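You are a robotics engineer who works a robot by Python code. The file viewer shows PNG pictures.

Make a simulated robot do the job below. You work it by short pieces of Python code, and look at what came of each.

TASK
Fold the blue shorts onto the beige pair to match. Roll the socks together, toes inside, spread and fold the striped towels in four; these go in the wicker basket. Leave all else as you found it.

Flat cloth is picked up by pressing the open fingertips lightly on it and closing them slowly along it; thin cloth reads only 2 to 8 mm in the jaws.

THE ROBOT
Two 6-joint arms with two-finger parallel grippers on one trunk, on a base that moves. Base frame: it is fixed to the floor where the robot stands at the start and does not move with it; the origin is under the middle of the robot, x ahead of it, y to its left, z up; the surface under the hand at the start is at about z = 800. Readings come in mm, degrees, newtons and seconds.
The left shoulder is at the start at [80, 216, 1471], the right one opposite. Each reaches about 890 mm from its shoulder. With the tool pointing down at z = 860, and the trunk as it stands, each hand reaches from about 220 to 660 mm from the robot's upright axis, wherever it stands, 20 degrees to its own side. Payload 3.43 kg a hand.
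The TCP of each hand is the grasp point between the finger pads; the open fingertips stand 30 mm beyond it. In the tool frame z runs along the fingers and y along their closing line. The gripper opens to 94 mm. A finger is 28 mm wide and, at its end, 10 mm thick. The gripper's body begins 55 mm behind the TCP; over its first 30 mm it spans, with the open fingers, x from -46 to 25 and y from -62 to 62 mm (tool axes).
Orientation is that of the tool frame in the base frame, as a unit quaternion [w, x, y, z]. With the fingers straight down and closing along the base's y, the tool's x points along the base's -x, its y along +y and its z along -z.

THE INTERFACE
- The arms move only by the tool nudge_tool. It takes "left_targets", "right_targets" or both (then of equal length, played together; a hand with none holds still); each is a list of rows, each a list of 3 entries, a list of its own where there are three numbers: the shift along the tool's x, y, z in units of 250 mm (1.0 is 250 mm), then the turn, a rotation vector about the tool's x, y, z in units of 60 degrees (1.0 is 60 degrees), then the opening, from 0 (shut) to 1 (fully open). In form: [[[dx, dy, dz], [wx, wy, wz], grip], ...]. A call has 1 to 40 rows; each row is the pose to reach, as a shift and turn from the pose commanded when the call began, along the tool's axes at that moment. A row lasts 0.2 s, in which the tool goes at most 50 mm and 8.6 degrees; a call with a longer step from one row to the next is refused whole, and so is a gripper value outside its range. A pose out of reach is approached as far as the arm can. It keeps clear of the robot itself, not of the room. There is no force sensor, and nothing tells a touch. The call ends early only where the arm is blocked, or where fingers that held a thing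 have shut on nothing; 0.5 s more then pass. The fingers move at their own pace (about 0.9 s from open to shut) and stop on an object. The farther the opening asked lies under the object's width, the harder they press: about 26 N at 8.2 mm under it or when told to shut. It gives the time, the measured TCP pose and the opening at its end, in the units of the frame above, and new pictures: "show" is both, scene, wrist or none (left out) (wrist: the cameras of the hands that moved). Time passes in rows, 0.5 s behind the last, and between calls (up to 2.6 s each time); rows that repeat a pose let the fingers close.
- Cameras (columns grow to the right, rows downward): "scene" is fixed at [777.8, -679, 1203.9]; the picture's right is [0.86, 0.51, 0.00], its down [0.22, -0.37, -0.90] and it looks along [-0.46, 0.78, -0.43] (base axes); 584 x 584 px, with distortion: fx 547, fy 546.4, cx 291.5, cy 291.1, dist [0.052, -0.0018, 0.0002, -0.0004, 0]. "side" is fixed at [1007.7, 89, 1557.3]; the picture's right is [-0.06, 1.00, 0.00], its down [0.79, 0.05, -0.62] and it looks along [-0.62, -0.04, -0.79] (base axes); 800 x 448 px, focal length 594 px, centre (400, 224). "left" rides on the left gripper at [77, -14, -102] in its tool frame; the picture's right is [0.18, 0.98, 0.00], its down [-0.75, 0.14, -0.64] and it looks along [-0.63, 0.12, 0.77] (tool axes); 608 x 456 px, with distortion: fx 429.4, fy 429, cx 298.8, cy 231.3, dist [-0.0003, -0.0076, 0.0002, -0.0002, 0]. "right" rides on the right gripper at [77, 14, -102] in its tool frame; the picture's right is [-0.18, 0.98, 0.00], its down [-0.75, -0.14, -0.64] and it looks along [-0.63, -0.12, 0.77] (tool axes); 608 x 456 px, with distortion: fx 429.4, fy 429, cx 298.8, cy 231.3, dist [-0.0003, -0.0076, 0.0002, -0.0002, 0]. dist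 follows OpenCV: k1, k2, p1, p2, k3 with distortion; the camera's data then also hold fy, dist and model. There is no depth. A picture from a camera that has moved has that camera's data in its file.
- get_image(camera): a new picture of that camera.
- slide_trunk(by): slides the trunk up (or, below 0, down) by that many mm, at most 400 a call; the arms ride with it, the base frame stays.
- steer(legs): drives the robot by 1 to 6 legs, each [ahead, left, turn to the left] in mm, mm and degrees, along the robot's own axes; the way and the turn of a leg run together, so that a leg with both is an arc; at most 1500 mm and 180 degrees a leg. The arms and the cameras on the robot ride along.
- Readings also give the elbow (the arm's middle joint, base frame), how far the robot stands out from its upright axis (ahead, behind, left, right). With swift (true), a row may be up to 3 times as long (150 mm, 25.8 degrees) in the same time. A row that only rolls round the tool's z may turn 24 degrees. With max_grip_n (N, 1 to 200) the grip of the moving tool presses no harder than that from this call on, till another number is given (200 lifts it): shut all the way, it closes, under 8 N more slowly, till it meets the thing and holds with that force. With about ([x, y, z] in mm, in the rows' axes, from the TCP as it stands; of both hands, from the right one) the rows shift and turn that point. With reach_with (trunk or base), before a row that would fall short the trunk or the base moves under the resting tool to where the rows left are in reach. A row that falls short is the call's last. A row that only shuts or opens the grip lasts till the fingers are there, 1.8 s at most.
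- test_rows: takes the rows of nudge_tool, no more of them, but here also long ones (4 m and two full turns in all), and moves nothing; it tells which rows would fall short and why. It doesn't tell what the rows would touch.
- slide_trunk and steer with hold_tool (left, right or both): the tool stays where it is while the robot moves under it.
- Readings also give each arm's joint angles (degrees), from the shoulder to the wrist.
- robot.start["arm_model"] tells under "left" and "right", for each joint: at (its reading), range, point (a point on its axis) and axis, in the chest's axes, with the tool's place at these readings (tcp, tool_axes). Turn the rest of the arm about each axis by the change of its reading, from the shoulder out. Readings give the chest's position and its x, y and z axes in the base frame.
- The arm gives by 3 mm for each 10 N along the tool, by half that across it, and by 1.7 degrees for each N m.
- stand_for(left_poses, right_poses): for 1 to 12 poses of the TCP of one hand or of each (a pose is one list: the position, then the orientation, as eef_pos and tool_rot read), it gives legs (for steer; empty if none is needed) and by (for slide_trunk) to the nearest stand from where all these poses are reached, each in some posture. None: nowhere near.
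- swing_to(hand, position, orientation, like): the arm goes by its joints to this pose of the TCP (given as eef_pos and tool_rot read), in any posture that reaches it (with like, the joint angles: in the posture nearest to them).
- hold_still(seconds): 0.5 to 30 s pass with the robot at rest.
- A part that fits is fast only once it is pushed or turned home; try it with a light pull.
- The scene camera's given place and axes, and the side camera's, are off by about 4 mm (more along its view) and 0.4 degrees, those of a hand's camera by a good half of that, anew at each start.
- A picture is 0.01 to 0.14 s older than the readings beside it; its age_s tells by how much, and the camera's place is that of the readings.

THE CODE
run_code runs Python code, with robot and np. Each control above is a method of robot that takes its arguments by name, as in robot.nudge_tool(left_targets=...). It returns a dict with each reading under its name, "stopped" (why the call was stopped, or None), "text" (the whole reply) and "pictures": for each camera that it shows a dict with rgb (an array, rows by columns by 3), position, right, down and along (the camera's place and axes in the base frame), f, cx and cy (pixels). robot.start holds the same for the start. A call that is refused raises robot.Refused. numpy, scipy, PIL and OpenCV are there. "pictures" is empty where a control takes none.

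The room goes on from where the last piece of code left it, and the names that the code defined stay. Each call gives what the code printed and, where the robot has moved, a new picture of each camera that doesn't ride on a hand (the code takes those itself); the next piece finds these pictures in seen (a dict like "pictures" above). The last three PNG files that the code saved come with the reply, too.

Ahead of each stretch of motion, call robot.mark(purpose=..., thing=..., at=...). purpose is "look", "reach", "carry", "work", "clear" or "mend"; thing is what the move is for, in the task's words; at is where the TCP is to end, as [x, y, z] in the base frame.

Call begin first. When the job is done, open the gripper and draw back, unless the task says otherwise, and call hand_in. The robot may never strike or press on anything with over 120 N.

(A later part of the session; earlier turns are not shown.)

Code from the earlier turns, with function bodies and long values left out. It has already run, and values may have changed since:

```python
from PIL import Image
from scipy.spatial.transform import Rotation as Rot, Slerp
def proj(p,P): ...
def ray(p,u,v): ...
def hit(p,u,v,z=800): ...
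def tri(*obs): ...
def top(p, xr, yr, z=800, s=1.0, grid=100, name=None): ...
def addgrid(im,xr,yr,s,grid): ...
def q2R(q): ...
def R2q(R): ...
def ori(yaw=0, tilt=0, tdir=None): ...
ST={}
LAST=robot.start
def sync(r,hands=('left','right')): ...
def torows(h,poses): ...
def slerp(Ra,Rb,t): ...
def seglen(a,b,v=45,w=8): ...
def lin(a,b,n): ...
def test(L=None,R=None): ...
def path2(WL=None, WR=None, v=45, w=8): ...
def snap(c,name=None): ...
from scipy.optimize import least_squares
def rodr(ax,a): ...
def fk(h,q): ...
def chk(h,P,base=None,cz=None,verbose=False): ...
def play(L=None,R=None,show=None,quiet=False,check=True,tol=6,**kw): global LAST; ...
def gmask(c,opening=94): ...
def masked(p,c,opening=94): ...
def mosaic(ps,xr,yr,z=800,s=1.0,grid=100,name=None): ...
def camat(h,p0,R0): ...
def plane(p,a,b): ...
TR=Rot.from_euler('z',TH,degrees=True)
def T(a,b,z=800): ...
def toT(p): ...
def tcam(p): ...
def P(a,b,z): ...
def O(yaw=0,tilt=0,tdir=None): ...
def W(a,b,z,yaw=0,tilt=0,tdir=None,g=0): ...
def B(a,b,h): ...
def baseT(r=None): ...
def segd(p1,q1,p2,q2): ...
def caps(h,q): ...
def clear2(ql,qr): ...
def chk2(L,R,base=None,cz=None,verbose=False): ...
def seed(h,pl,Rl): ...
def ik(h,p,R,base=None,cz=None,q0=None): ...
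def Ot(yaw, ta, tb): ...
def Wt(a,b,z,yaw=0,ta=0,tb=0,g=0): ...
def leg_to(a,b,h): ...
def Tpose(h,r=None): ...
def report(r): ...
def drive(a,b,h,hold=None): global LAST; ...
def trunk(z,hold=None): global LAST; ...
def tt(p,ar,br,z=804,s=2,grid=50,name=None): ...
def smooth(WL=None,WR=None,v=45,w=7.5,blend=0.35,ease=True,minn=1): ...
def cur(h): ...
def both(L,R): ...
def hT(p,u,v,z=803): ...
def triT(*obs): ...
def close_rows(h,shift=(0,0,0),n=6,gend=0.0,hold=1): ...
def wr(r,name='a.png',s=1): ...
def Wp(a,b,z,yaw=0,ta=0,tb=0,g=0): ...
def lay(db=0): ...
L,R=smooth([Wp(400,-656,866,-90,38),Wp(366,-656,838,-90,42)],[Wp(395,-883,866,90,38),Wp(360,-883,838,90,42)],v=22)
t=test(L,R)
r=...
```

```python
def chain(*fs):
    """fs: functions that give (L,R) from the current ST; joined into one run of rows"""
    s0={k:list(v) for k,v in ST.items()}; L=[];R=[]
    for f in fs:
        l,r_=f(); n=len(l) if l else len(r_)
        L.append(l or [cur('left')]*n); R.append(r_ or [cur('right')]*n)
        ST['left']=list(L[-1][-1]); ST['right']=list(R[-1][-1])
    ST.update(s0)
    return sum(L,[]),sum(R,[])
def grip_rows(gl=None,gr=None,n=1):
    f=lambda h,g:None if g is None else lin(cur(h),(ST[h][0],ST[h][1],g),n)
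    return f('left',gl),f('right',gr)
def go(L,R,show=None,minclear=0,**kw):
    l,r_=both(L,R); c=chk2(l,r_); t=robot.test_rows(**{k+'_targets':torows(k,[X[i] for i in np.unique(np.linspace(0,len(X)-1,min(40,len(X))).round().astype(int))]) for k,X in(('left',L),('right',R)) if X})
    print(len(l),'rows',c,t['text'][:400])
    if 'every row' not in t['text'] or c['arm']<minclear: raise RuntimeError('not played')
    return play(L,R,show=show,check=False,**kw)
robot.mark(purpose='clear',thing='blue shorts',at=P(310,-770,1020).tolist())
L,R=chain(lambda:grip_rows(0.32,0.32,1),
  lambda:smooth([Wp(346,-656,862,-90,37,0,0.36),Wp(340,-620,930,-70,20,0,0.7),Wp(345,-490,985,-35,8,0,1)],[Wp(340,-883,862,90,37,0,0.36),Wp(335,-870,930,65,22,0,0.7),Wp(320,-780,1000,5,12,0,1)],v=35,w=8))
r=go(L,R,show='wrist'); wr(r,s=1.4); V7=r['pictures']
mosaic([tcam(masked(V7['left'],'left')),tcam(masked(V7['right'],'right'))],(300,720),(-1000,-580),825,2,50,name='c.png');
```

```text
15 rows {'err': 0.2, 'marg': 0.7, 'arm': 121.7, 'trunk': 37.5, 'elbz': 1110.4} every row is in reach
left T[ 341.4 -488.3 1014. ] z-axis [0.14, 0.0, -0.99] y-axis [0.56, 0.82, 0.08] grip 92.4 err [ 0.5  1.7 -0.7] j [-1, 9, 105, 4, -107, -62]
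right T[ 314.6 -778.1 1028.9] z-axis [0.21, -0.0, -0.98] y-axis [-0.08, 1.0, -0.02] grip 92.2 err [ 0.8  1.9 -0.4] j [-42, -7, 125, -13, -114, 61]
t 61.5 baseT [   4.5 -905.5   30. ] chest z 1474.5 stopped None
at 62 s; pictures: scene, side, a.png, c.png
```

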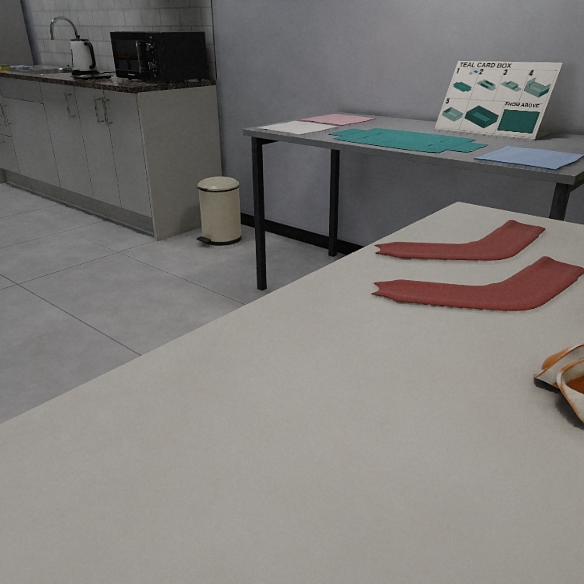

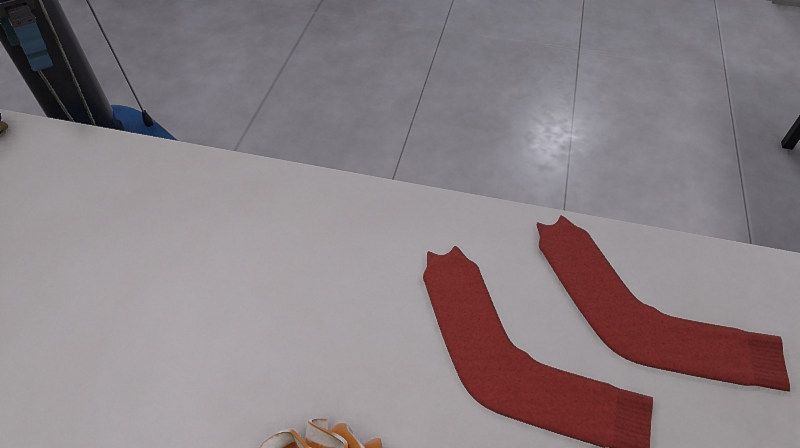

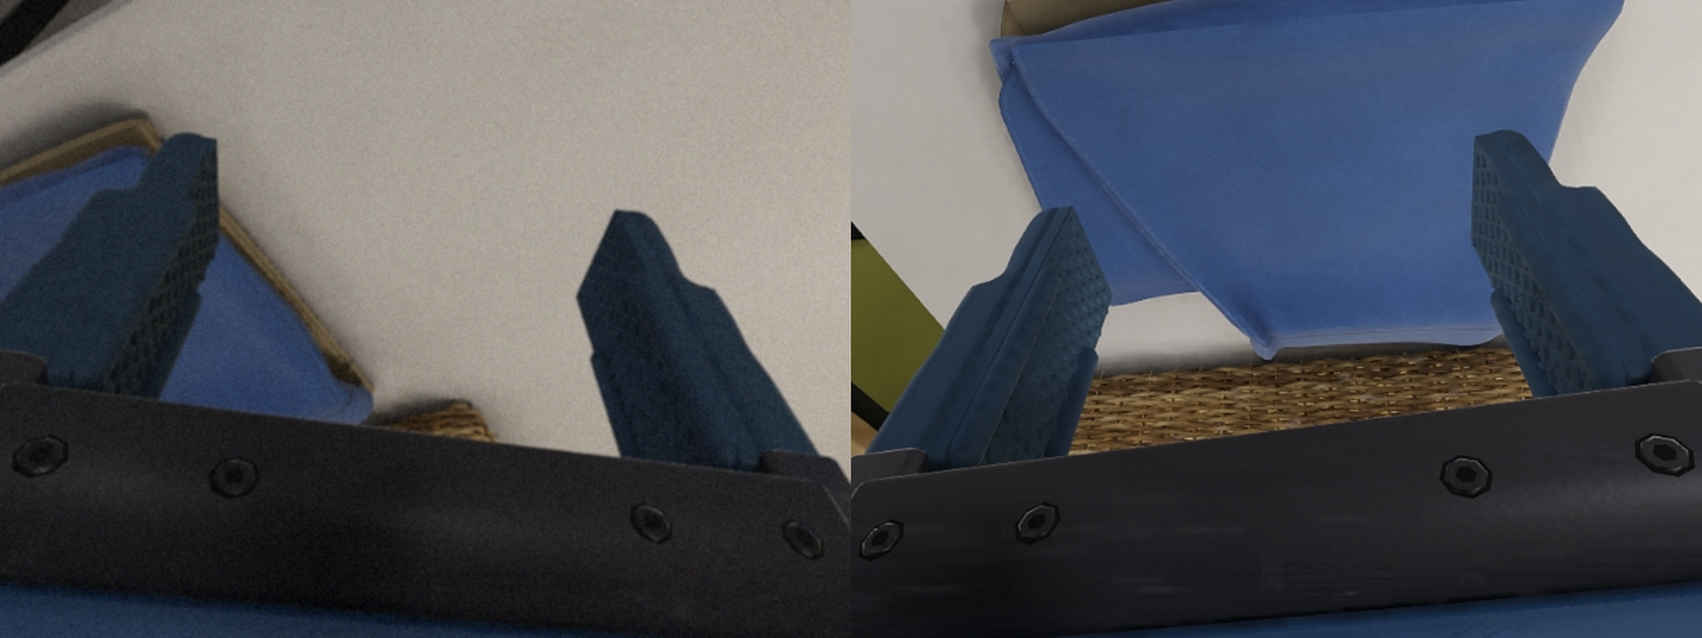

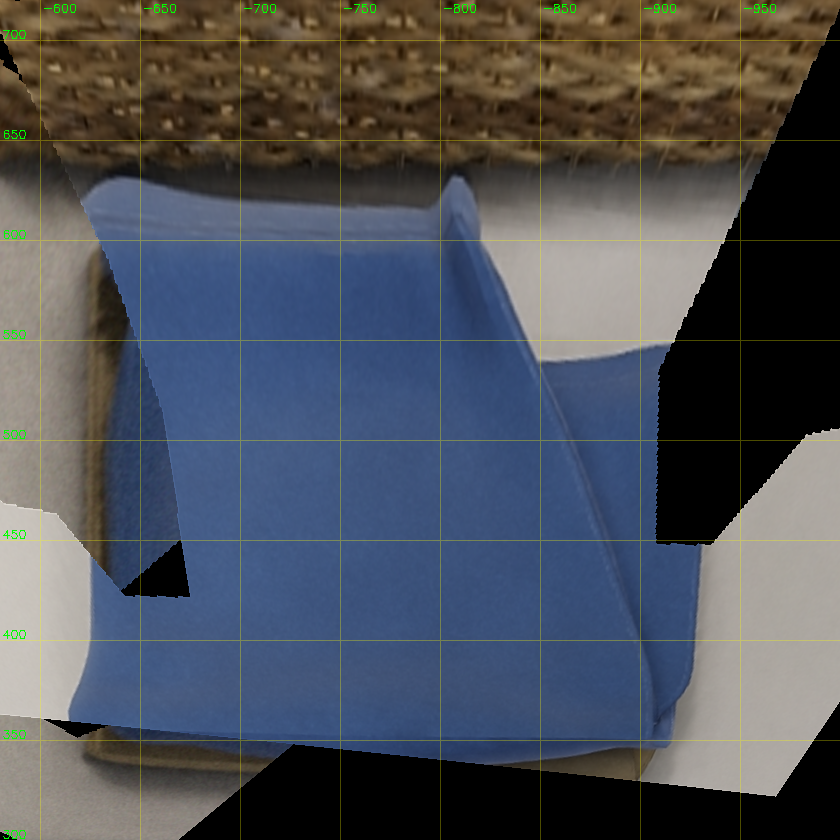

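```python
sd=seen['side'];sc=seen['scene']
a=tt(sd,(290,730),(150,730),z=806,s=2.2,name='a.png')
b=tt(sc,(290,730),(150,730),z=806,s=2.2,name='b.png')
print('cuffA',triT((sd,653,397),(sc,545,257)),'cuffB',triT((sd,781,337),(sc,511,220)),triT((sd,789,390),(sc,545,228)))
print('toeA',triT((sd,456,246),(sc,374,283)),triT((sd,428,251),(sc,371,294)),'toeB',triT((sd,562,216),(sc,375,245)),triT((sd,537,223),(sc,375,253)))
Image.fromarray(sc['rgb'][200:330,360:584]).resize((1344,780),Image.LANCZOS).save('c.png')
```

```text
cuffA (array([613.4, 512.3, 816.8]), array([3.2, 3.2])) cuffB (array([484.4, 683.4, 819.5]), array([2.5, 2.5])) (array([558.5, 684.8, 815.5]), array([0.9, 0.9]))
toeA (array([426.7, 222. , 806.6]), array([1., 1.])) (array([446.7, 181.6, 806.5]), array([1.3, 1.3])) toeB (array([328. , 377.8, 808.4]), array([0.7, 0.7])) (array([352.4, 339.9, 808.5]), array([0.9, 0.9]))
at 62 s; pictures: a.png, b.png, c.png
```

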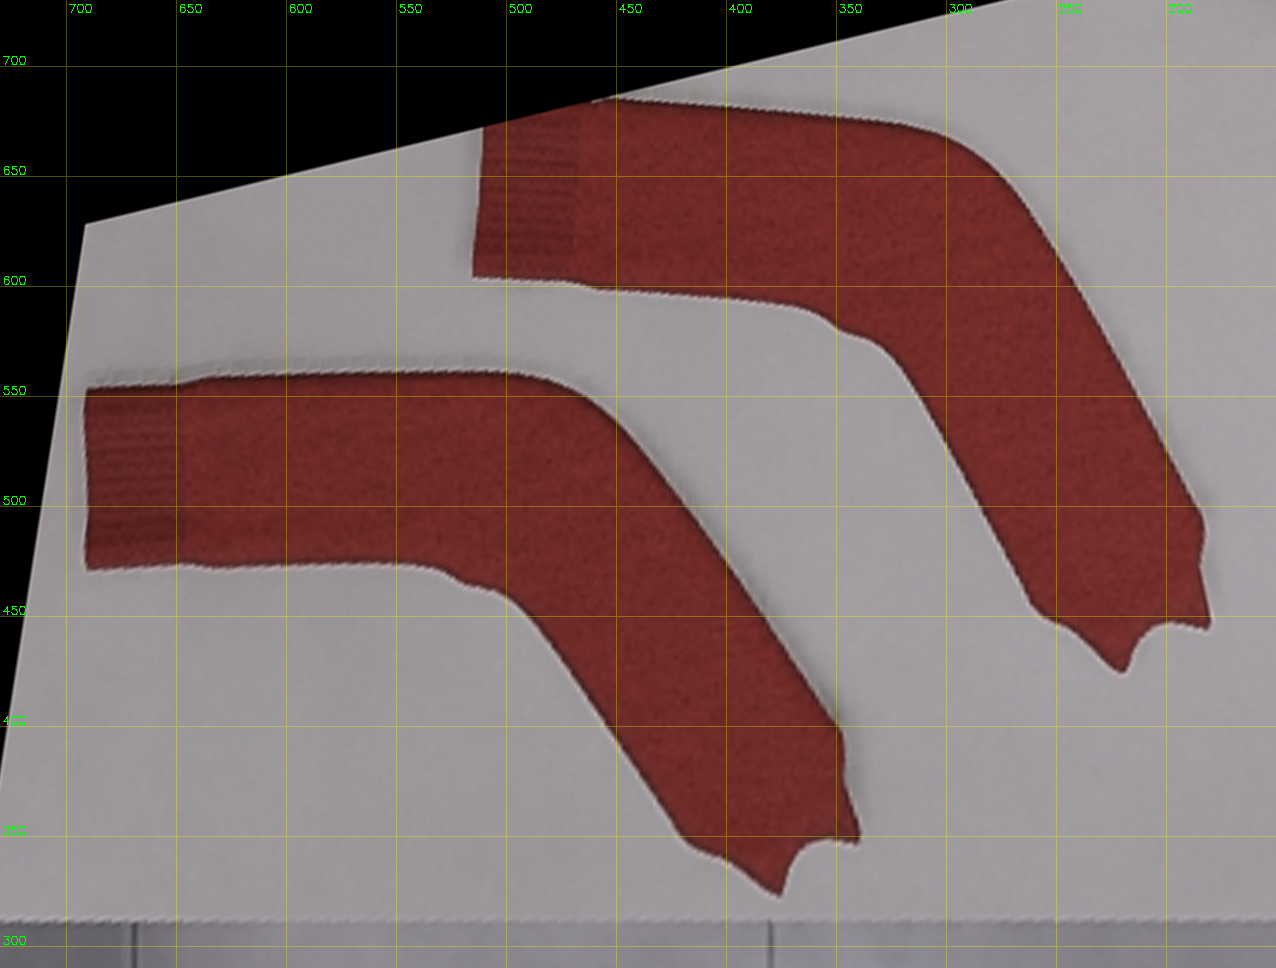

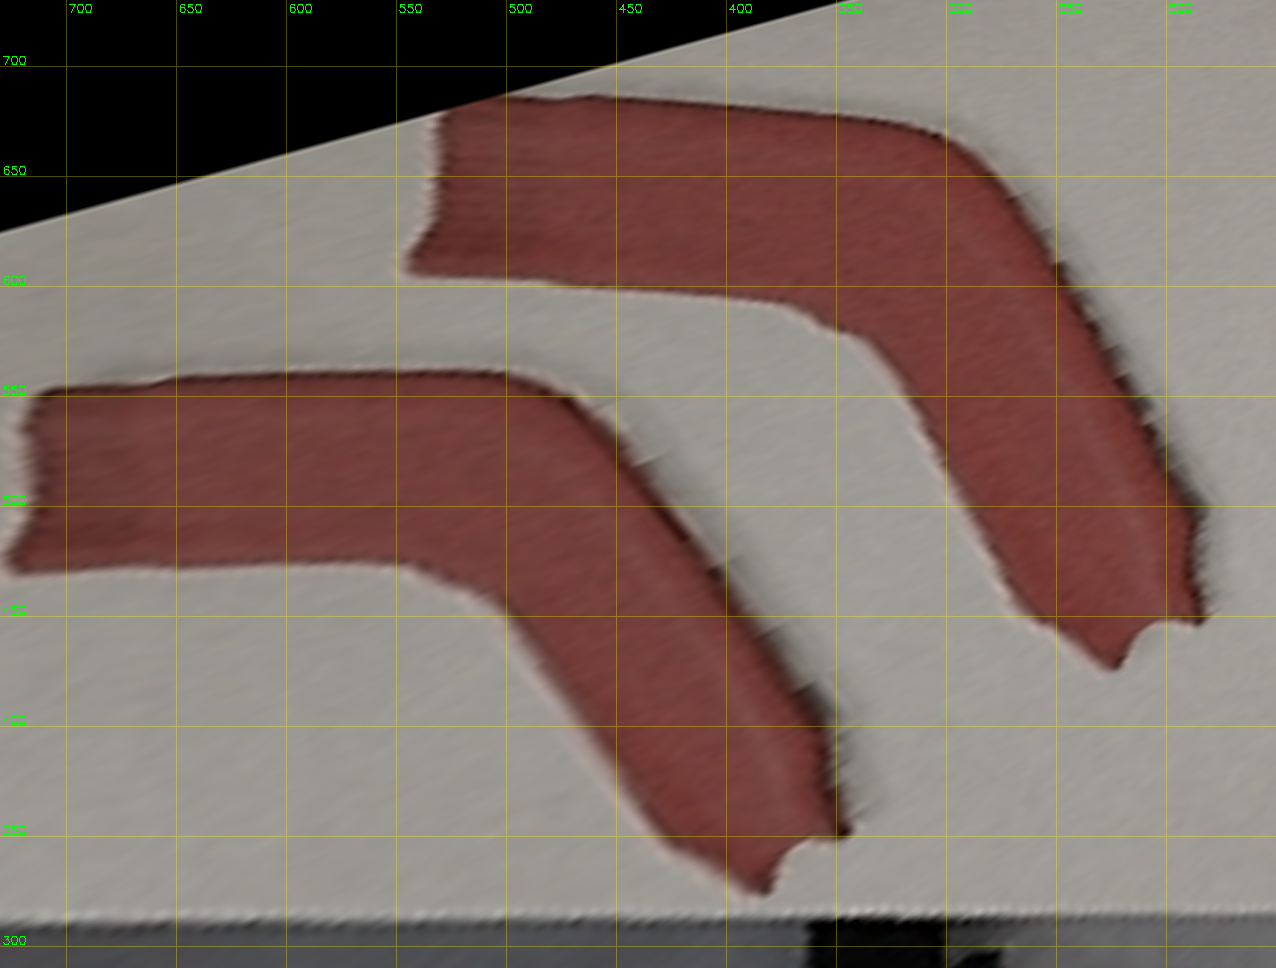

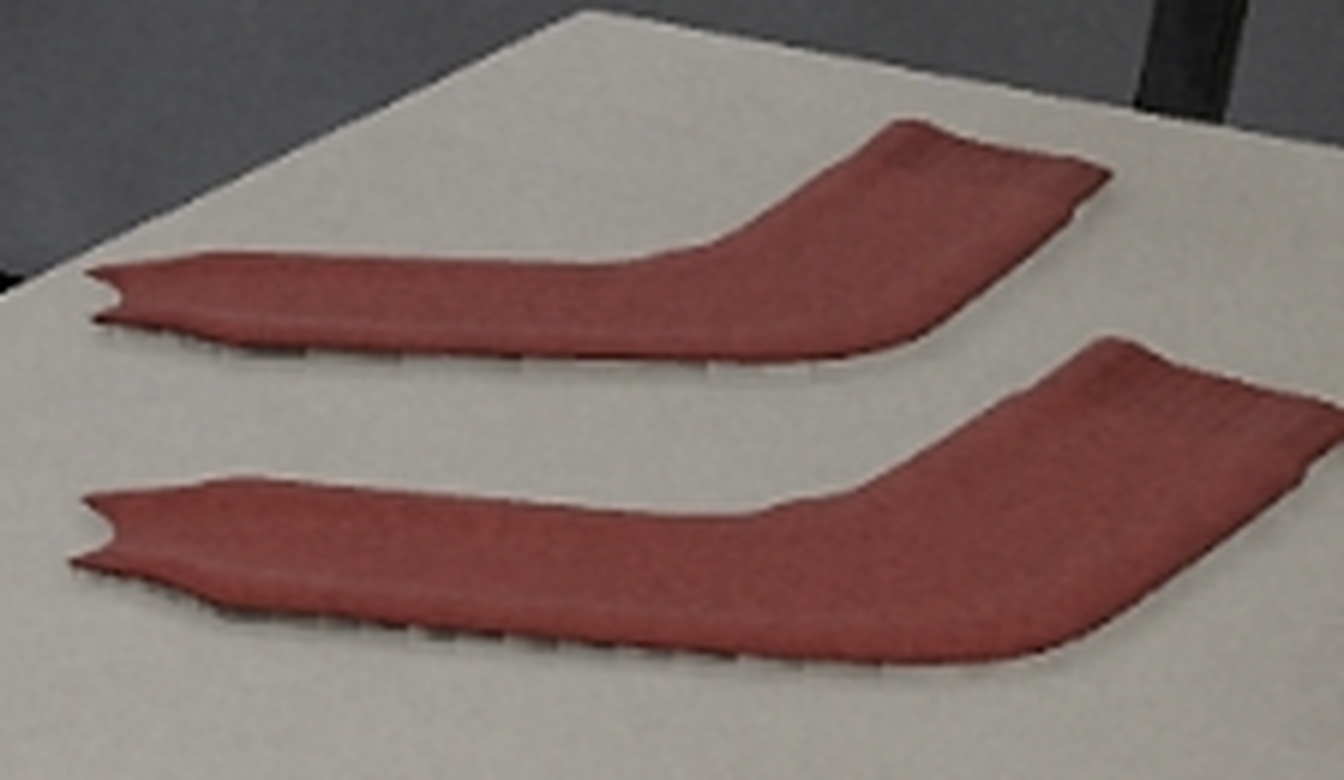

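```python
def fkw(h,q,base=None,cz=None):
    if base is None: base=LAST['robot x, y, heading']
    if cz is None: cz=LAST['chest position'][2]
    Bm=Rot.from_euler('z',base[2],degrees=True); p,Rm,_,_=fk(h,q)
    return Bm.apply(p)+[base[0],base[1],cz],Bm*Rot.from_matrix(Rm)
def armfor(h,p,wq,base=None,cz=None,q3=(-20,0,100)):
    f=lambda x:fkw(h,np.r_[x,wq],base,cz)[0]-p
    s=least_squares(f,q3); return np.r_[s.x,wq]
bs=B(50,520,-20)
for z in(1060,1100,1140):
  for a_,b_ in((560,370),(600,330)):
    out=[]
    for j5 in(160,80,0,-80,-160):
        q=armfor('left',P(a_,b_,z),[j5,10,168],bs,1475); p,R_=fkw('left',q,bs,1475); u=TR.inv().apply(R_.apply([0,0,1]))
        out.append((round(np.degrees(np.arctan2(u[1],u[0]))),round(np.degrees(np.arcsin(u[2])))))
    print(z,a_,b_,q,out)
print(chk2([Wp(645,478,801,-6),Wp(590,560,930,-3,8),Wp(513,655,815,0)],[Wp(471,219,801,-62),Wp(420,290,930,-59,8),Wp(372,380,815,-56)],bs,1475))
print(leg_to(50,520,-20))
```

```text
1060 560 370 [ -20.6  -11.4  103.4 -160.    10.   168. ] [(-40, -7), (-36, -1), (-42, 4), (-48, -1), (-44, -7)]
1060 600 330 [ -21.    -2.5   94.6 -160.    10.   168. ] [(-40, -7), (-36, -1), (-42, 4), (-48, -1), (-44, -7)]
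1100 560 370 [ -20.6  -11.8  108.1 -160.    10.   168. ] [(-40, -3), (-36, 4), (-42, 9), (-48, 4), (-44, -3)]
1100 600 330 [ -21.    -2.9   99.4 -160.    10.   168. ] [(-40, -3), (-36, 4), (-42, 9), (-48, 4), (-44, -3)]
1140 560 370 [ -20.6  -11.7  112.4 -160.    10.   168. ] [(-40, 1), (-36, 8), (-42, 13), (-48, 8), (-44, 1)]
1140 600 330 [ -21.    -2.8  103.7 -160.    10.   168. ] [(-40, 1), (-36, 8), (-42, 13), (-49, 8), (-44, 1)]
{'err': 0.2, 'marg': 17.1, 'arm': 154.5, 'trunk': 63.1, 'elbz': 1110.9}
[175.0466028830409, 1462.0754133473736, -50.0]
at 62 s; pictures: none, as the robot has not moved
```

```python
robot.mark(purpose='reach',thing='socks',at=P(471,219,832).tolist())
r=drive(50,520,-20)
V8={c:snap(c) for c in('left','right')}
Image.fromarray(np.hstack([V8['left']['rgb'],V8['right']['rgb']])).save('a.png')
```

```text
left T[ 591.   515.5 1014. ] z-axis [0.09, -0.1, -0.99] y-axis [0.99, 0.08, 0.08] grip 92.4 err [0. 0. 0.] j [-1, 9, 105, 4, -107, -62]
right T[ 350.8  351.7 1028.7] z-axis [0.13, -0.17, -0.98] y-axis [0.72, 0.7, -0.02] grip 92.2 err [0. 0. 0.] j [-42, -7, 125, -13, -114, 61]
t 70.0 baseT [ 53.6 510.2 -20.7] chest z 1474.5 stopped None
['cut short: leg 1']
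at 70 s; pictures: scene, side, a.png
```

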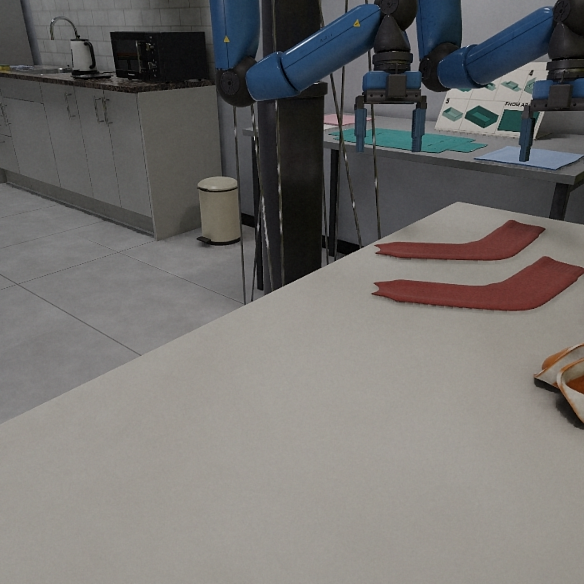

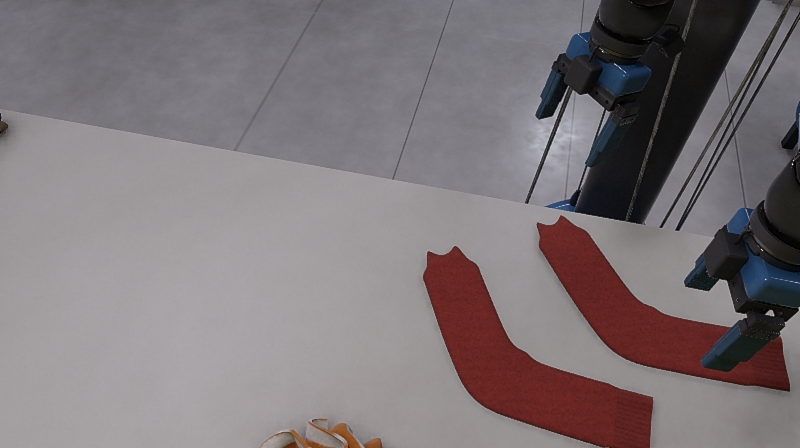

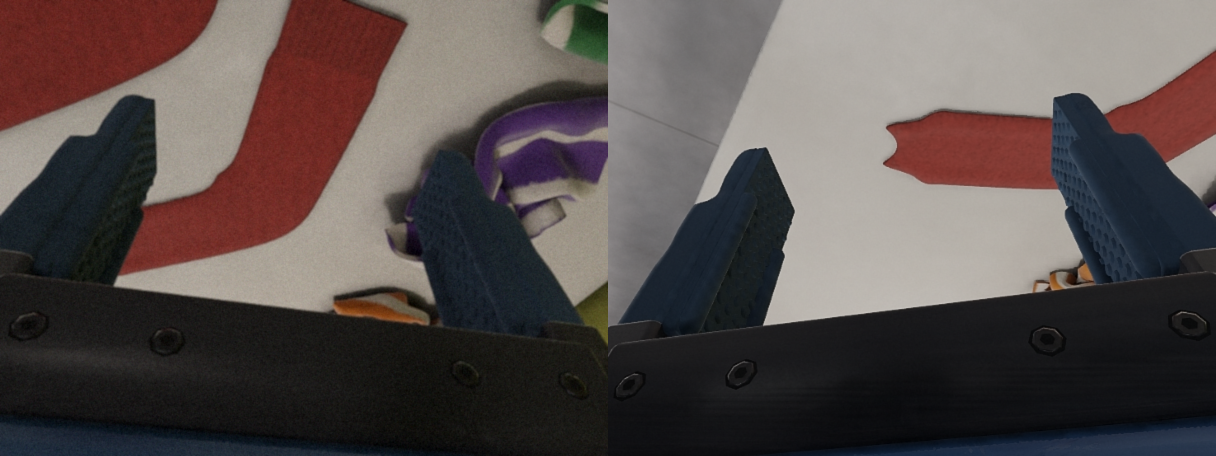

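```python
print(r['text']); print([k for k in r.keys()])
sd2=seen['side']
d=np.abs(sd2['rgb'].astype(int)-sd['rgb'].astype(int)).sum(-1)
Image.fromarray(np.clip(d*2,0,255).astype(np.uint8)).save('a.png')
print('toeA',hT(V8['right'],886-608,127,806),hT(V8['right'],883-608,165,806),hT(V8['right'],898-608,147,806),'cuffA',hT(V8['left'],408,23,815),hT(V8['left'],292,0,815))
```

```text
clock: 70.0
left_eef_pos: [672.9, 402.7, 1014.0]
left_tool_rot: [0.068, 0.739, 0.67, -0.014]
left_grip_width: 92.4
left_joint angles: [-1.4, 8.7, 0.0, 105.3, 3.7, -106.9, -62.2]
left_elbow: [399.0, 589.0, 1122.0]
right_eef_pos: [407.5, 284.0, 1028.7]
right_tool_rot: [0.088, 0.465, 0.879, -0.06]
right_grip_width: 92.2
right_joint angles: [-41.6, -6.8, 0.0, 125.3, -12.8, -114.3, 60.9]
right_elbow: [95.0, 266.0, 1110.0]
trunk travel left (down, up): [-806.0, 34.0]
robot x, y, heading: [143.1, 492.6, -30.9]
stands out: [560.0, 380.0, 360.0, 370.0]
chest position: [143.6, 493.6, 1474.5]
chest axes: [[0.8594, -0.5113, -0.0004], [0.5113, 0.8594, -0.0005], [0.0006, 0.0003, 1.0]]
cut short: leg 1
['stopped', 'text', 'clock', 'left_eef_pos', 'left_tool_rot', 'left_grip_width', 'left_joint angles', 'left_elbow', 'right_eef_pos', 'right_tool_rot', 'right_grip_width', 'right_joint angles', 'right_elbow', 'trunk travel left (down, up)', 'robot x, y, heading', 'stands out', 'chest position', 'chest axes', 'cut short', 'pictures']
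toeA [418.6 222.8 806. ] [440.3 182.3 806. ] [440.  209.3 806. ] cuffA [679.8 514.6 815. ] [601.3 509.3 815. ]
at 70 s; pictures: a.png
```

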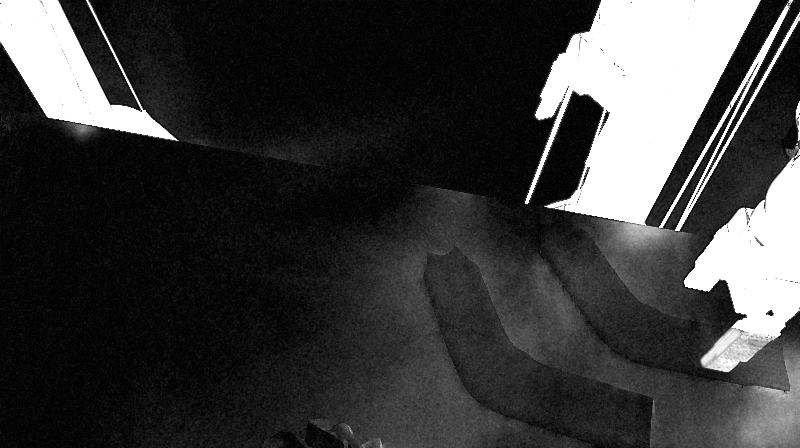

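```python
g=46/94
L,R=smooth([Wp(635,482,880,-15,2,0,g),Wp(642,478,825,-6,0,0,g)],[Wp(460,228,880,-60,2,0,g),Wp(468,220,825,-62,0,0,g)],w=8)
L+=lin(L[-1],Wp(642,478,801,-6,0,0,g),3); R+=lin(R[-1],Wp(468,220,801,-62,0,0,g),3)
r=go(L,R,show='wrist'); wr(r,'b.png')
ez=[r[h+'_eef_pos'][2]-ST[h][0][2] for h in('left','right')]; print(ez)
if all(0.5<e<5.5 for e in ez):
    r=play(close_rows('left',(-1,-8,1),n=6),close_rows('right',(7,4,1),n=6),show='wrist'); wr(r)
```

```text
15 rows {'err': 0.2, 'marg': 1.9, 'arm': 124.1, 'trunk': 59.8, 'elbz': 1110.4} every row is in reach
left T[641.8 478.1 832.9] z-axis [0.0, -0.0, -1.0] y-axis [0.1, 0.99, -0.0] grip 45.2 err [-0.2  0.1  1.9] j [-5, 26, 48, 0, -73, 19]
right T[467.6 219.8 832.3] z-axis [0.01, 0.0, -1.0] y-axis [0.88, 0.47, 0.01] grip 45.2 err [-0.4 -0.2  1.3] j [-12, 12, 68, 0, -80, 54]
t 73.9 baseT [ 53.5 510.1 -20.7] chest z 1474.6 stopped None
[np.float64(1.900000000000091), np.float64(1.3000000000000682)]
left T[640.7 469.4 833.3] z-axis [0.0, 0.0, -1.0] y-axis [0.1, 0.99, 0.0] grip 4.2 err [-0.3 -0.6  1.3] j [-6, 26, 47, 0, -73, 21]
right T[475.6 224.  832.6] z-axis [0.0, 0.0, -1.0] y-axis [0.88, 0.47, 0.0] grip 3.4 err [ 0.6 -0.   0.6] j [-13, 14, 66, 0, -80, 54]
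t 76.5 baseT [ 53.5 510.1 -20.7] chest z 1474.5 stopped None
at 76 s; pictures: scene, side, b.png, a.png
```

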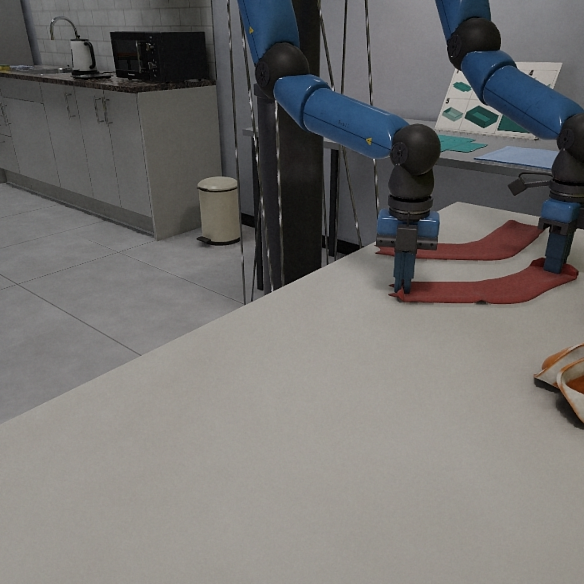

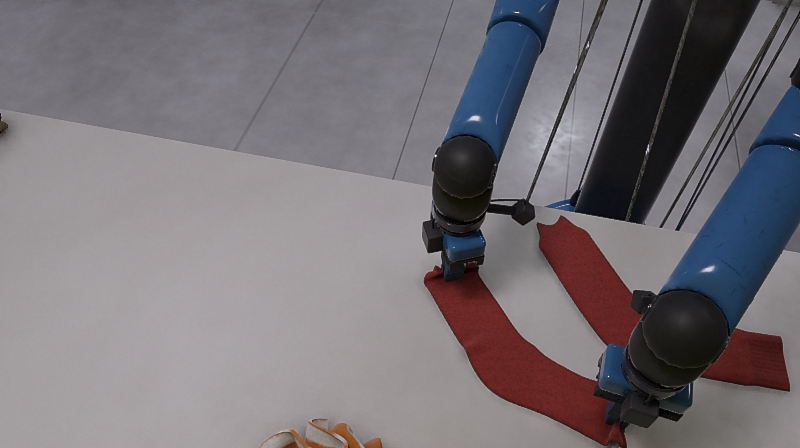

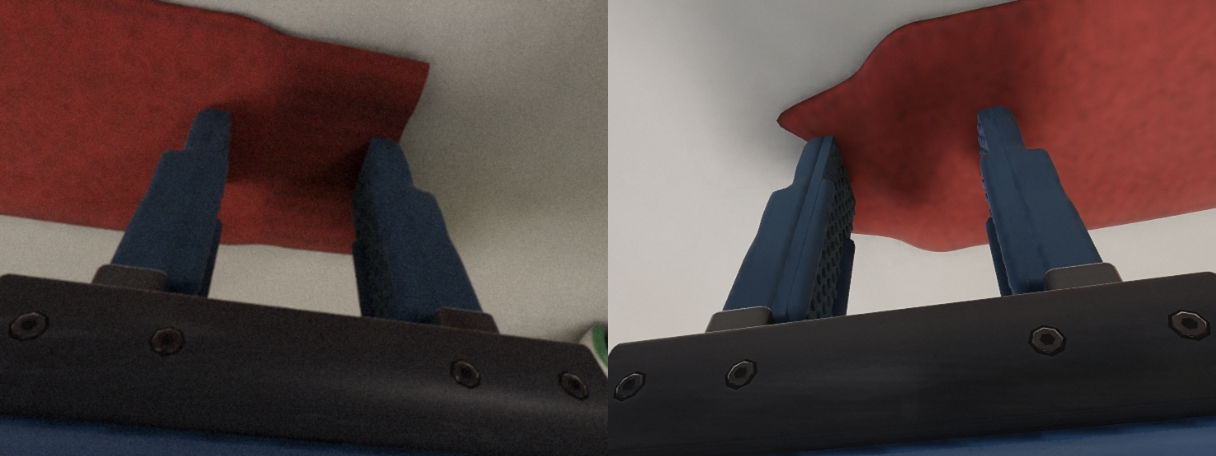

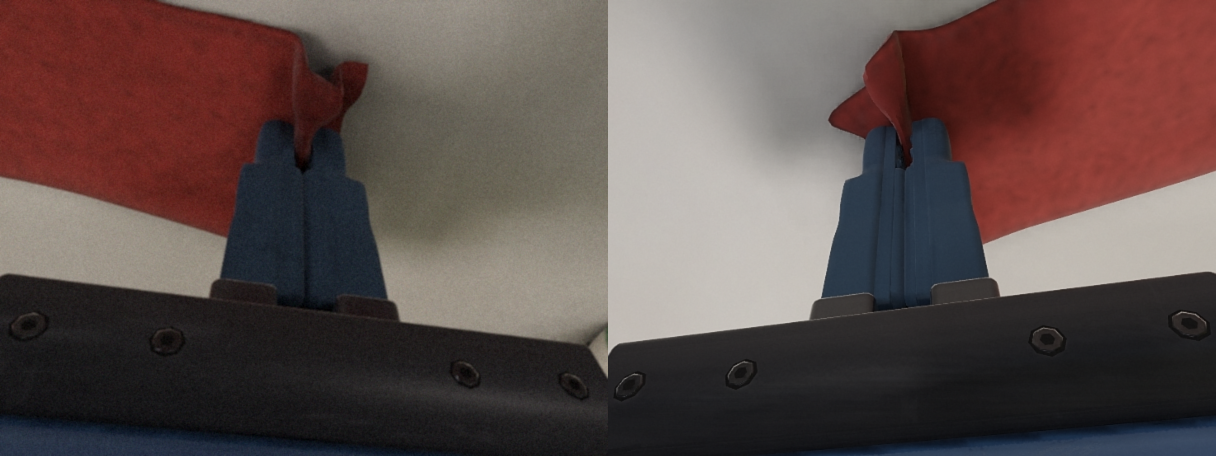

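```python
robot.mark(purpose='carry',thing='socks',at=P(385,392,848).tolist())
L,R=smooth([Wp(632,470,880,-5),Wp(615,530,932,-2),Wp(575,602,922,0)],[Wp(478,234,880,-61),Wp(480,290,932,-58),Wp(448,359,922,-56)],v=35)
r=go(L,R)
```

```text
8 rows {'err': 0.1, 'marg': 10.9, 'arm': 119.7, 'trunk': 62.2, 'elbz': 1115.8} every row is in reach
left T[574.8 601.7 952.1] z-axis [-0.0, 0.0, -1.0] y-axis [0.0, 1.0, 0.0] grip 4.2 err [-0.2 -0.3  0.1] j [8, 4, 100, 0, -104, 12]
right T[448.1 359.5 952.4] z-axis [0.0, -0.0, -1.0] y-axis [0.83, 0.56, 0.0] grip 3.4 err [0.1 0.5 0.4] j [-32, 8, 96, 0, -103, 67]
t 79.2 baseT [ 53.5 510.1 -20.7] chest z 1474.5 stopped None
at 79 s; pictures: scene, side
```

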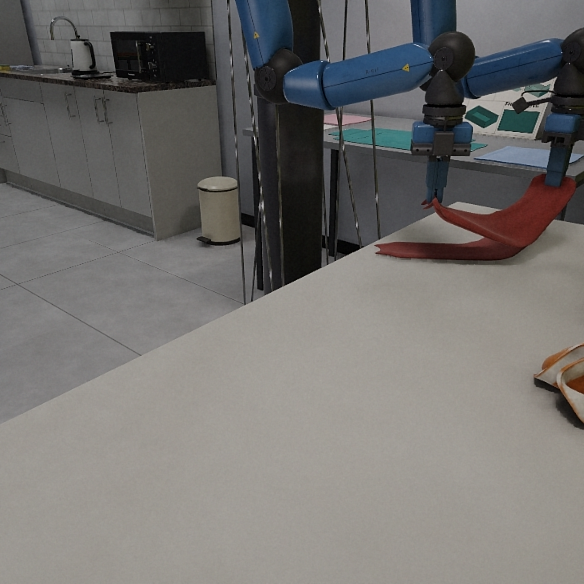

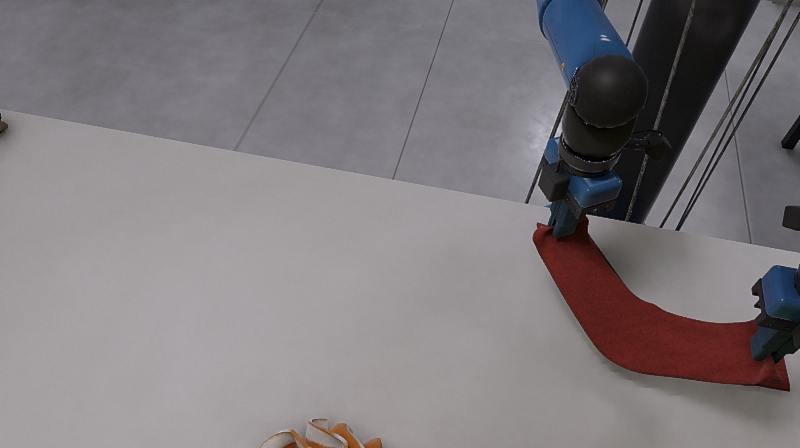

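```python
L,R=smooth([Wp(545,618,868,0),Wp(513,636,815,0)],[Wp(417,376,868,-56),Wp(385,391,813,-56)],v=24)
r=go(L,R,show='wrist'); wr(r)
sd=snap('side'); tt(sd,(290,630),(300,730),z=815,s=2.2,name='b.png');
```

```text
7 rows {'err': 0.2, 'marg': 12.4, 'arm': 119.4, 'trunk': 58.6, 'elbz': 1110.4} every row is in reach
left T[512.3 635.9 844.9] z-axis [-0.0, 0.0, -1.0] y-axis [0.0, 1.0, 0.0] grip 4.2 err [-0.7 -0.1 -0.1] j [12, -6, 92, 0, -86, 9]
right T[384.4 391.3 843.4] z-axis [0.0, -0.0, -1.0] y-axis [0.83, 0.56, 0.0] grip 3.4 err [-0.6  0.3  0.4] j [-39, 0, 85, 0, -85, 75]
t 81.0 baseT [ 53.5 510.1 -20.7] chest z 1474.5 stopped None
at 81 s; pictures: scene, side, a.png, b.png
```

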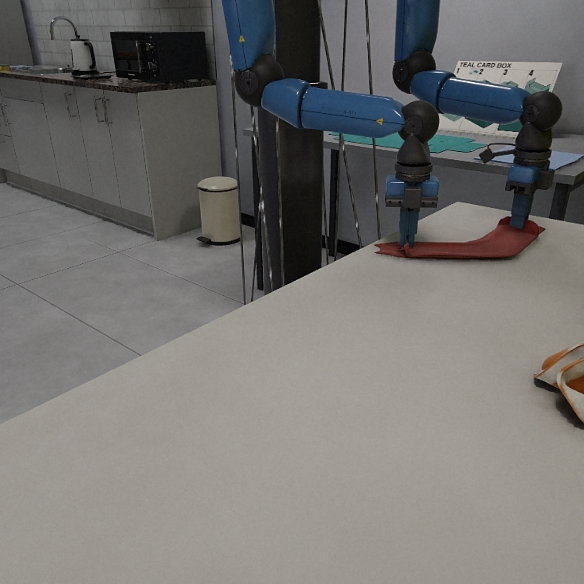

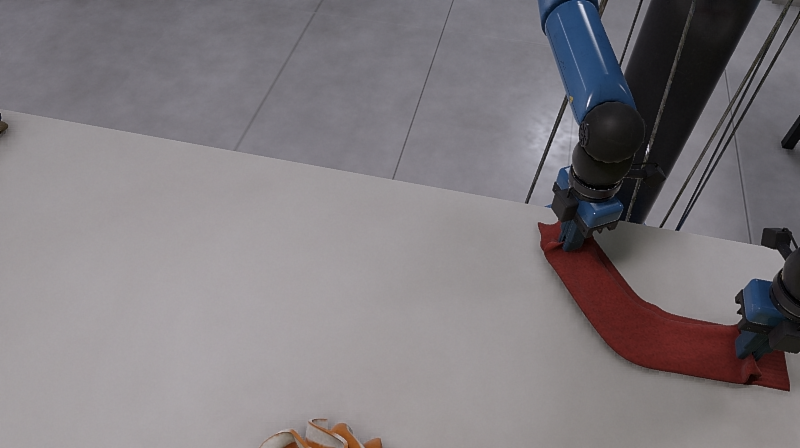

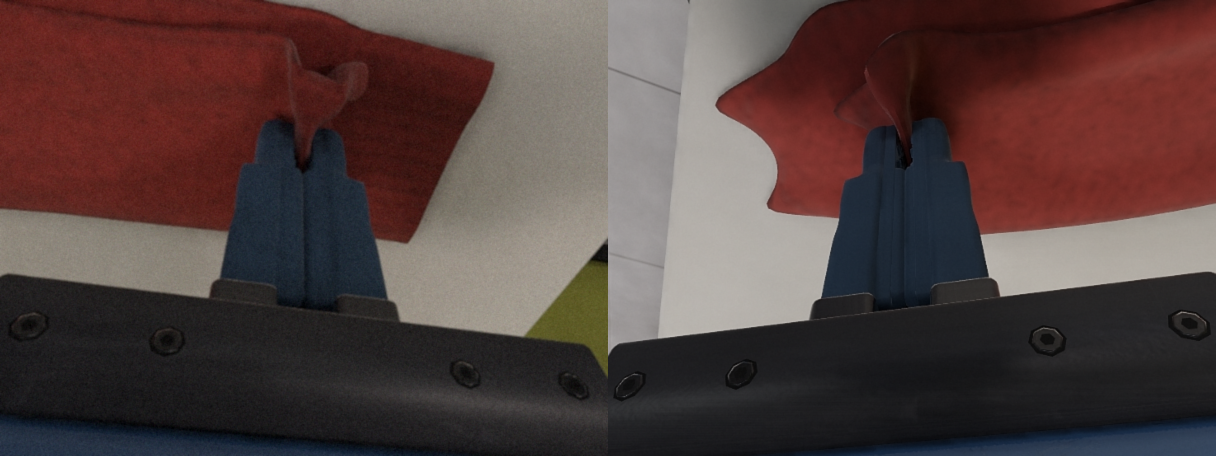

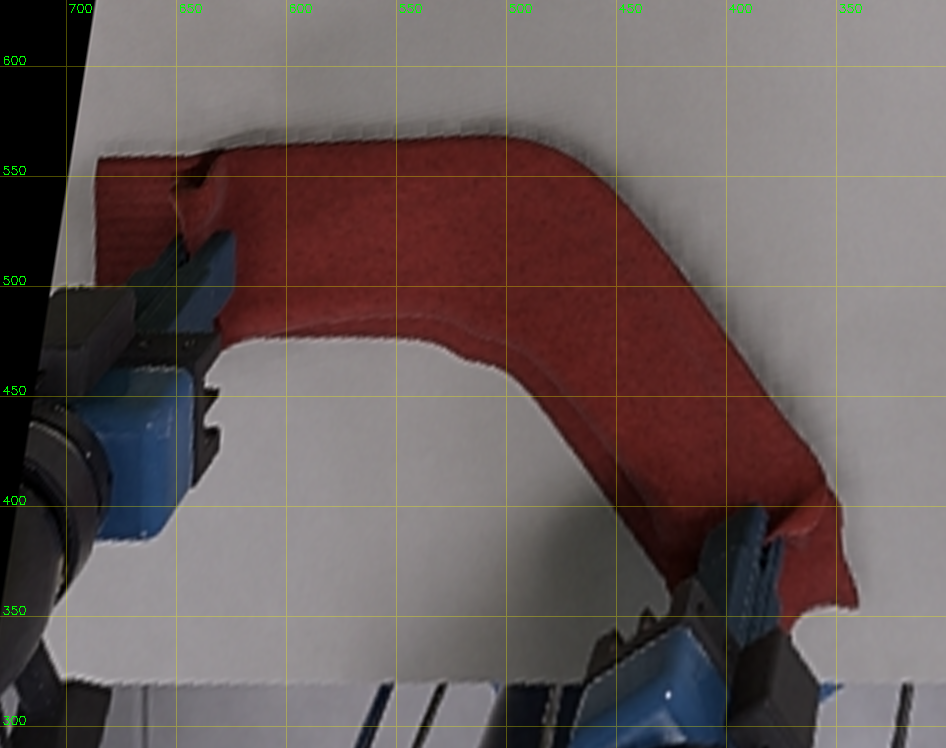

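```python
robot.mark(purpose='clear',thing='socks',at=P(490,640,960).tolist())
g=44/94
L,R=chain(lambda:(lin(cur('left'),Wp(510,658,812,0,0,0,0.52),4),lin(cur('right'),Wp(365,381,810,-56,0,0,0.5),4)),
          lambda:smooth([Wp(508,658,860,0,0,0,0.6),Wp(500,640,930,-20,10,0,0.7)],[Wp(364,379,816,-56,0,0,g),Wp(362,377,820,-56,0,0,g)],v=40))
r=go(L,R,show='wrist'); wr(r)
sd=snap('side'); tt(sd,(290,630),(300,730),z=815,s=2.2,name='b.png');
```

```text
10 rows {'err': 0.2, 'marg': 19.9, 'arm': 131.0, 'trunk': 45.4, 'elbz': 1110.4} every row is in reach
left T[494.8 640.1 959.8] z-axis [0.17, 0.0, -0.98] y-axis [0.34, 0.94, 0.06] grip 64.4 err [-0.   0.1  0.3] j [11, -15, 120, -2, -95, -10]
right T[361.7 377.3 849.9] z-axis [0.0, -0.0, -1.0] y-axis [0.83, 0.56, 0.0] grip 43.8 err [-0.3  0.3 -0.1] j [-38, -4, 91, 0, -87, 73]
t 84.0 baseT [ 53.5 510.1 -20.7] chest z 1474.5 stopped None
at 84 s; pictures: scene, side, a.png, b.png
```

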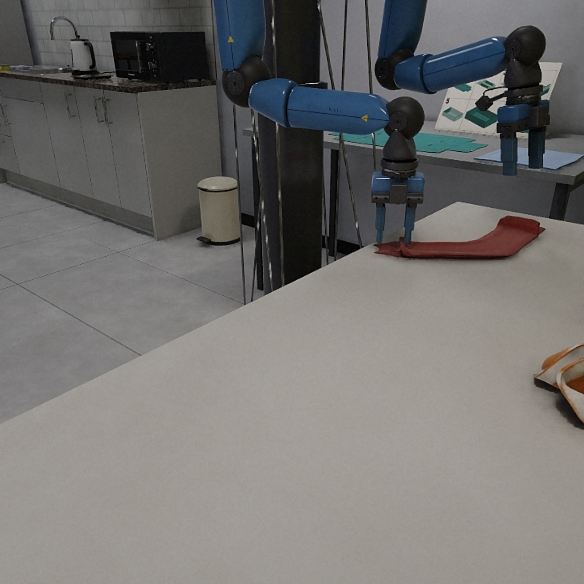

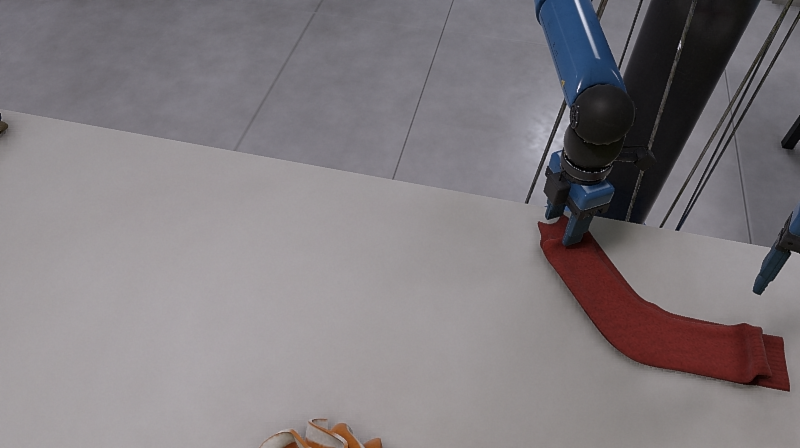

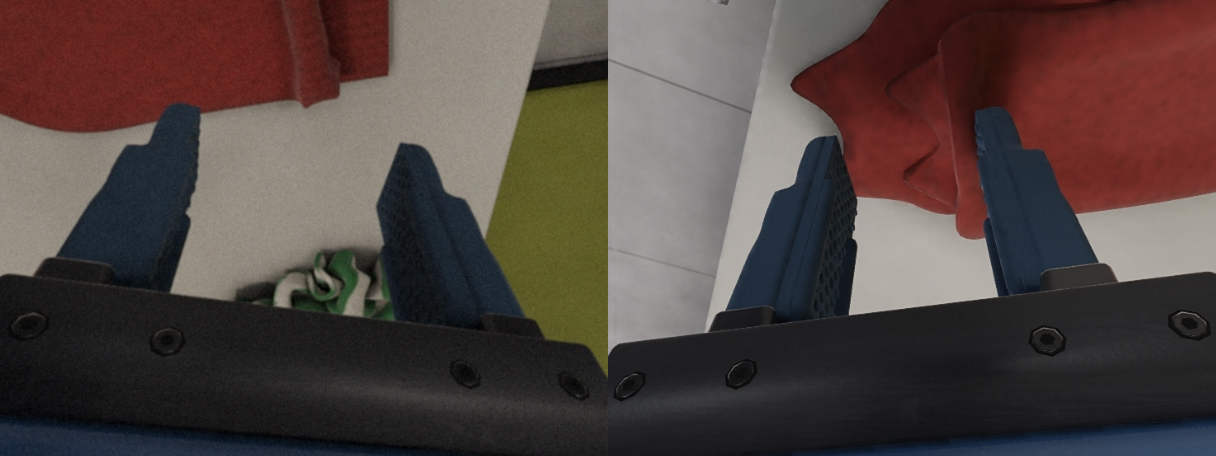

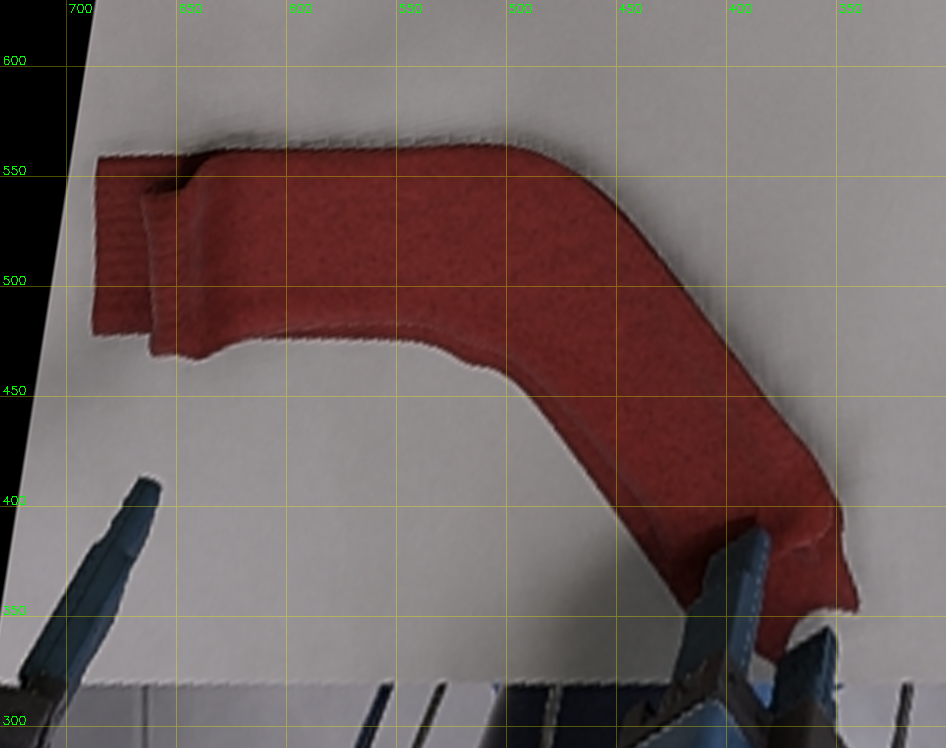

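```python
robot.mark(purpose='reach',thing='socks',at=P(369,382,832).tolist())
g=48/94
_,R=path2(None,[Wp(370,382,820,-56,2,1.4,g),Wp(370,382,801.5,-56,2,1.4,g)],v=8)
r=play(None,R,show='wrist'); wr(r,'b.png')
print(r['right_eef_pos'][2]-ST['right'][0][2])
r=play(None,close_rows('right',(3,2,1.5),n=7),show='wrist'); wr(r,s=1.5)
```

```text
left T[494.5 640.1 960. ] z-axis [0.17, 0.0, -0.98] y-axis [0.34, 0.94, 0.06] grip 64.4 err [-0.3  0.1  0.5] j [10, -15, 120, -2, -95, -10]
right T[369.3 381.6 833.6] z-axis [0.04, 0.03, -1.0] y-axis [0.83, 0.56, 0.05] grip 47.8 err [0.3 0.4 2.1] j [-38, -4, 87, 1, -81, 73]
t 85.3 baseT [ 53.5 510.1 -20.7] chest z 1474.7 stopped None
2.1272286774380973
left T[494.9 639.6 959.5] z-axis [0.17, 0.0, -0.98] y-axis [0.34, 0.94, 0.06] grip 64.4 err [ 0.1 -0.4 -0. ] j [10, -15, 120, -2, -95, -10]
right T[371.9 383.9 834.1] z-axis [0.04, 0.03, -1.0] y-axis [0.83, 0.56, 0.04] grip 8.0 err [-0.1  0.7  1.1] j [-38, -3, 87, 1, -81, 73]
t 93.3 baseT [ 53.5 510.1 -20.7] chest z 1474.5 stopped None
at 93 s; pictures: scene, side, b.png, a.png
```

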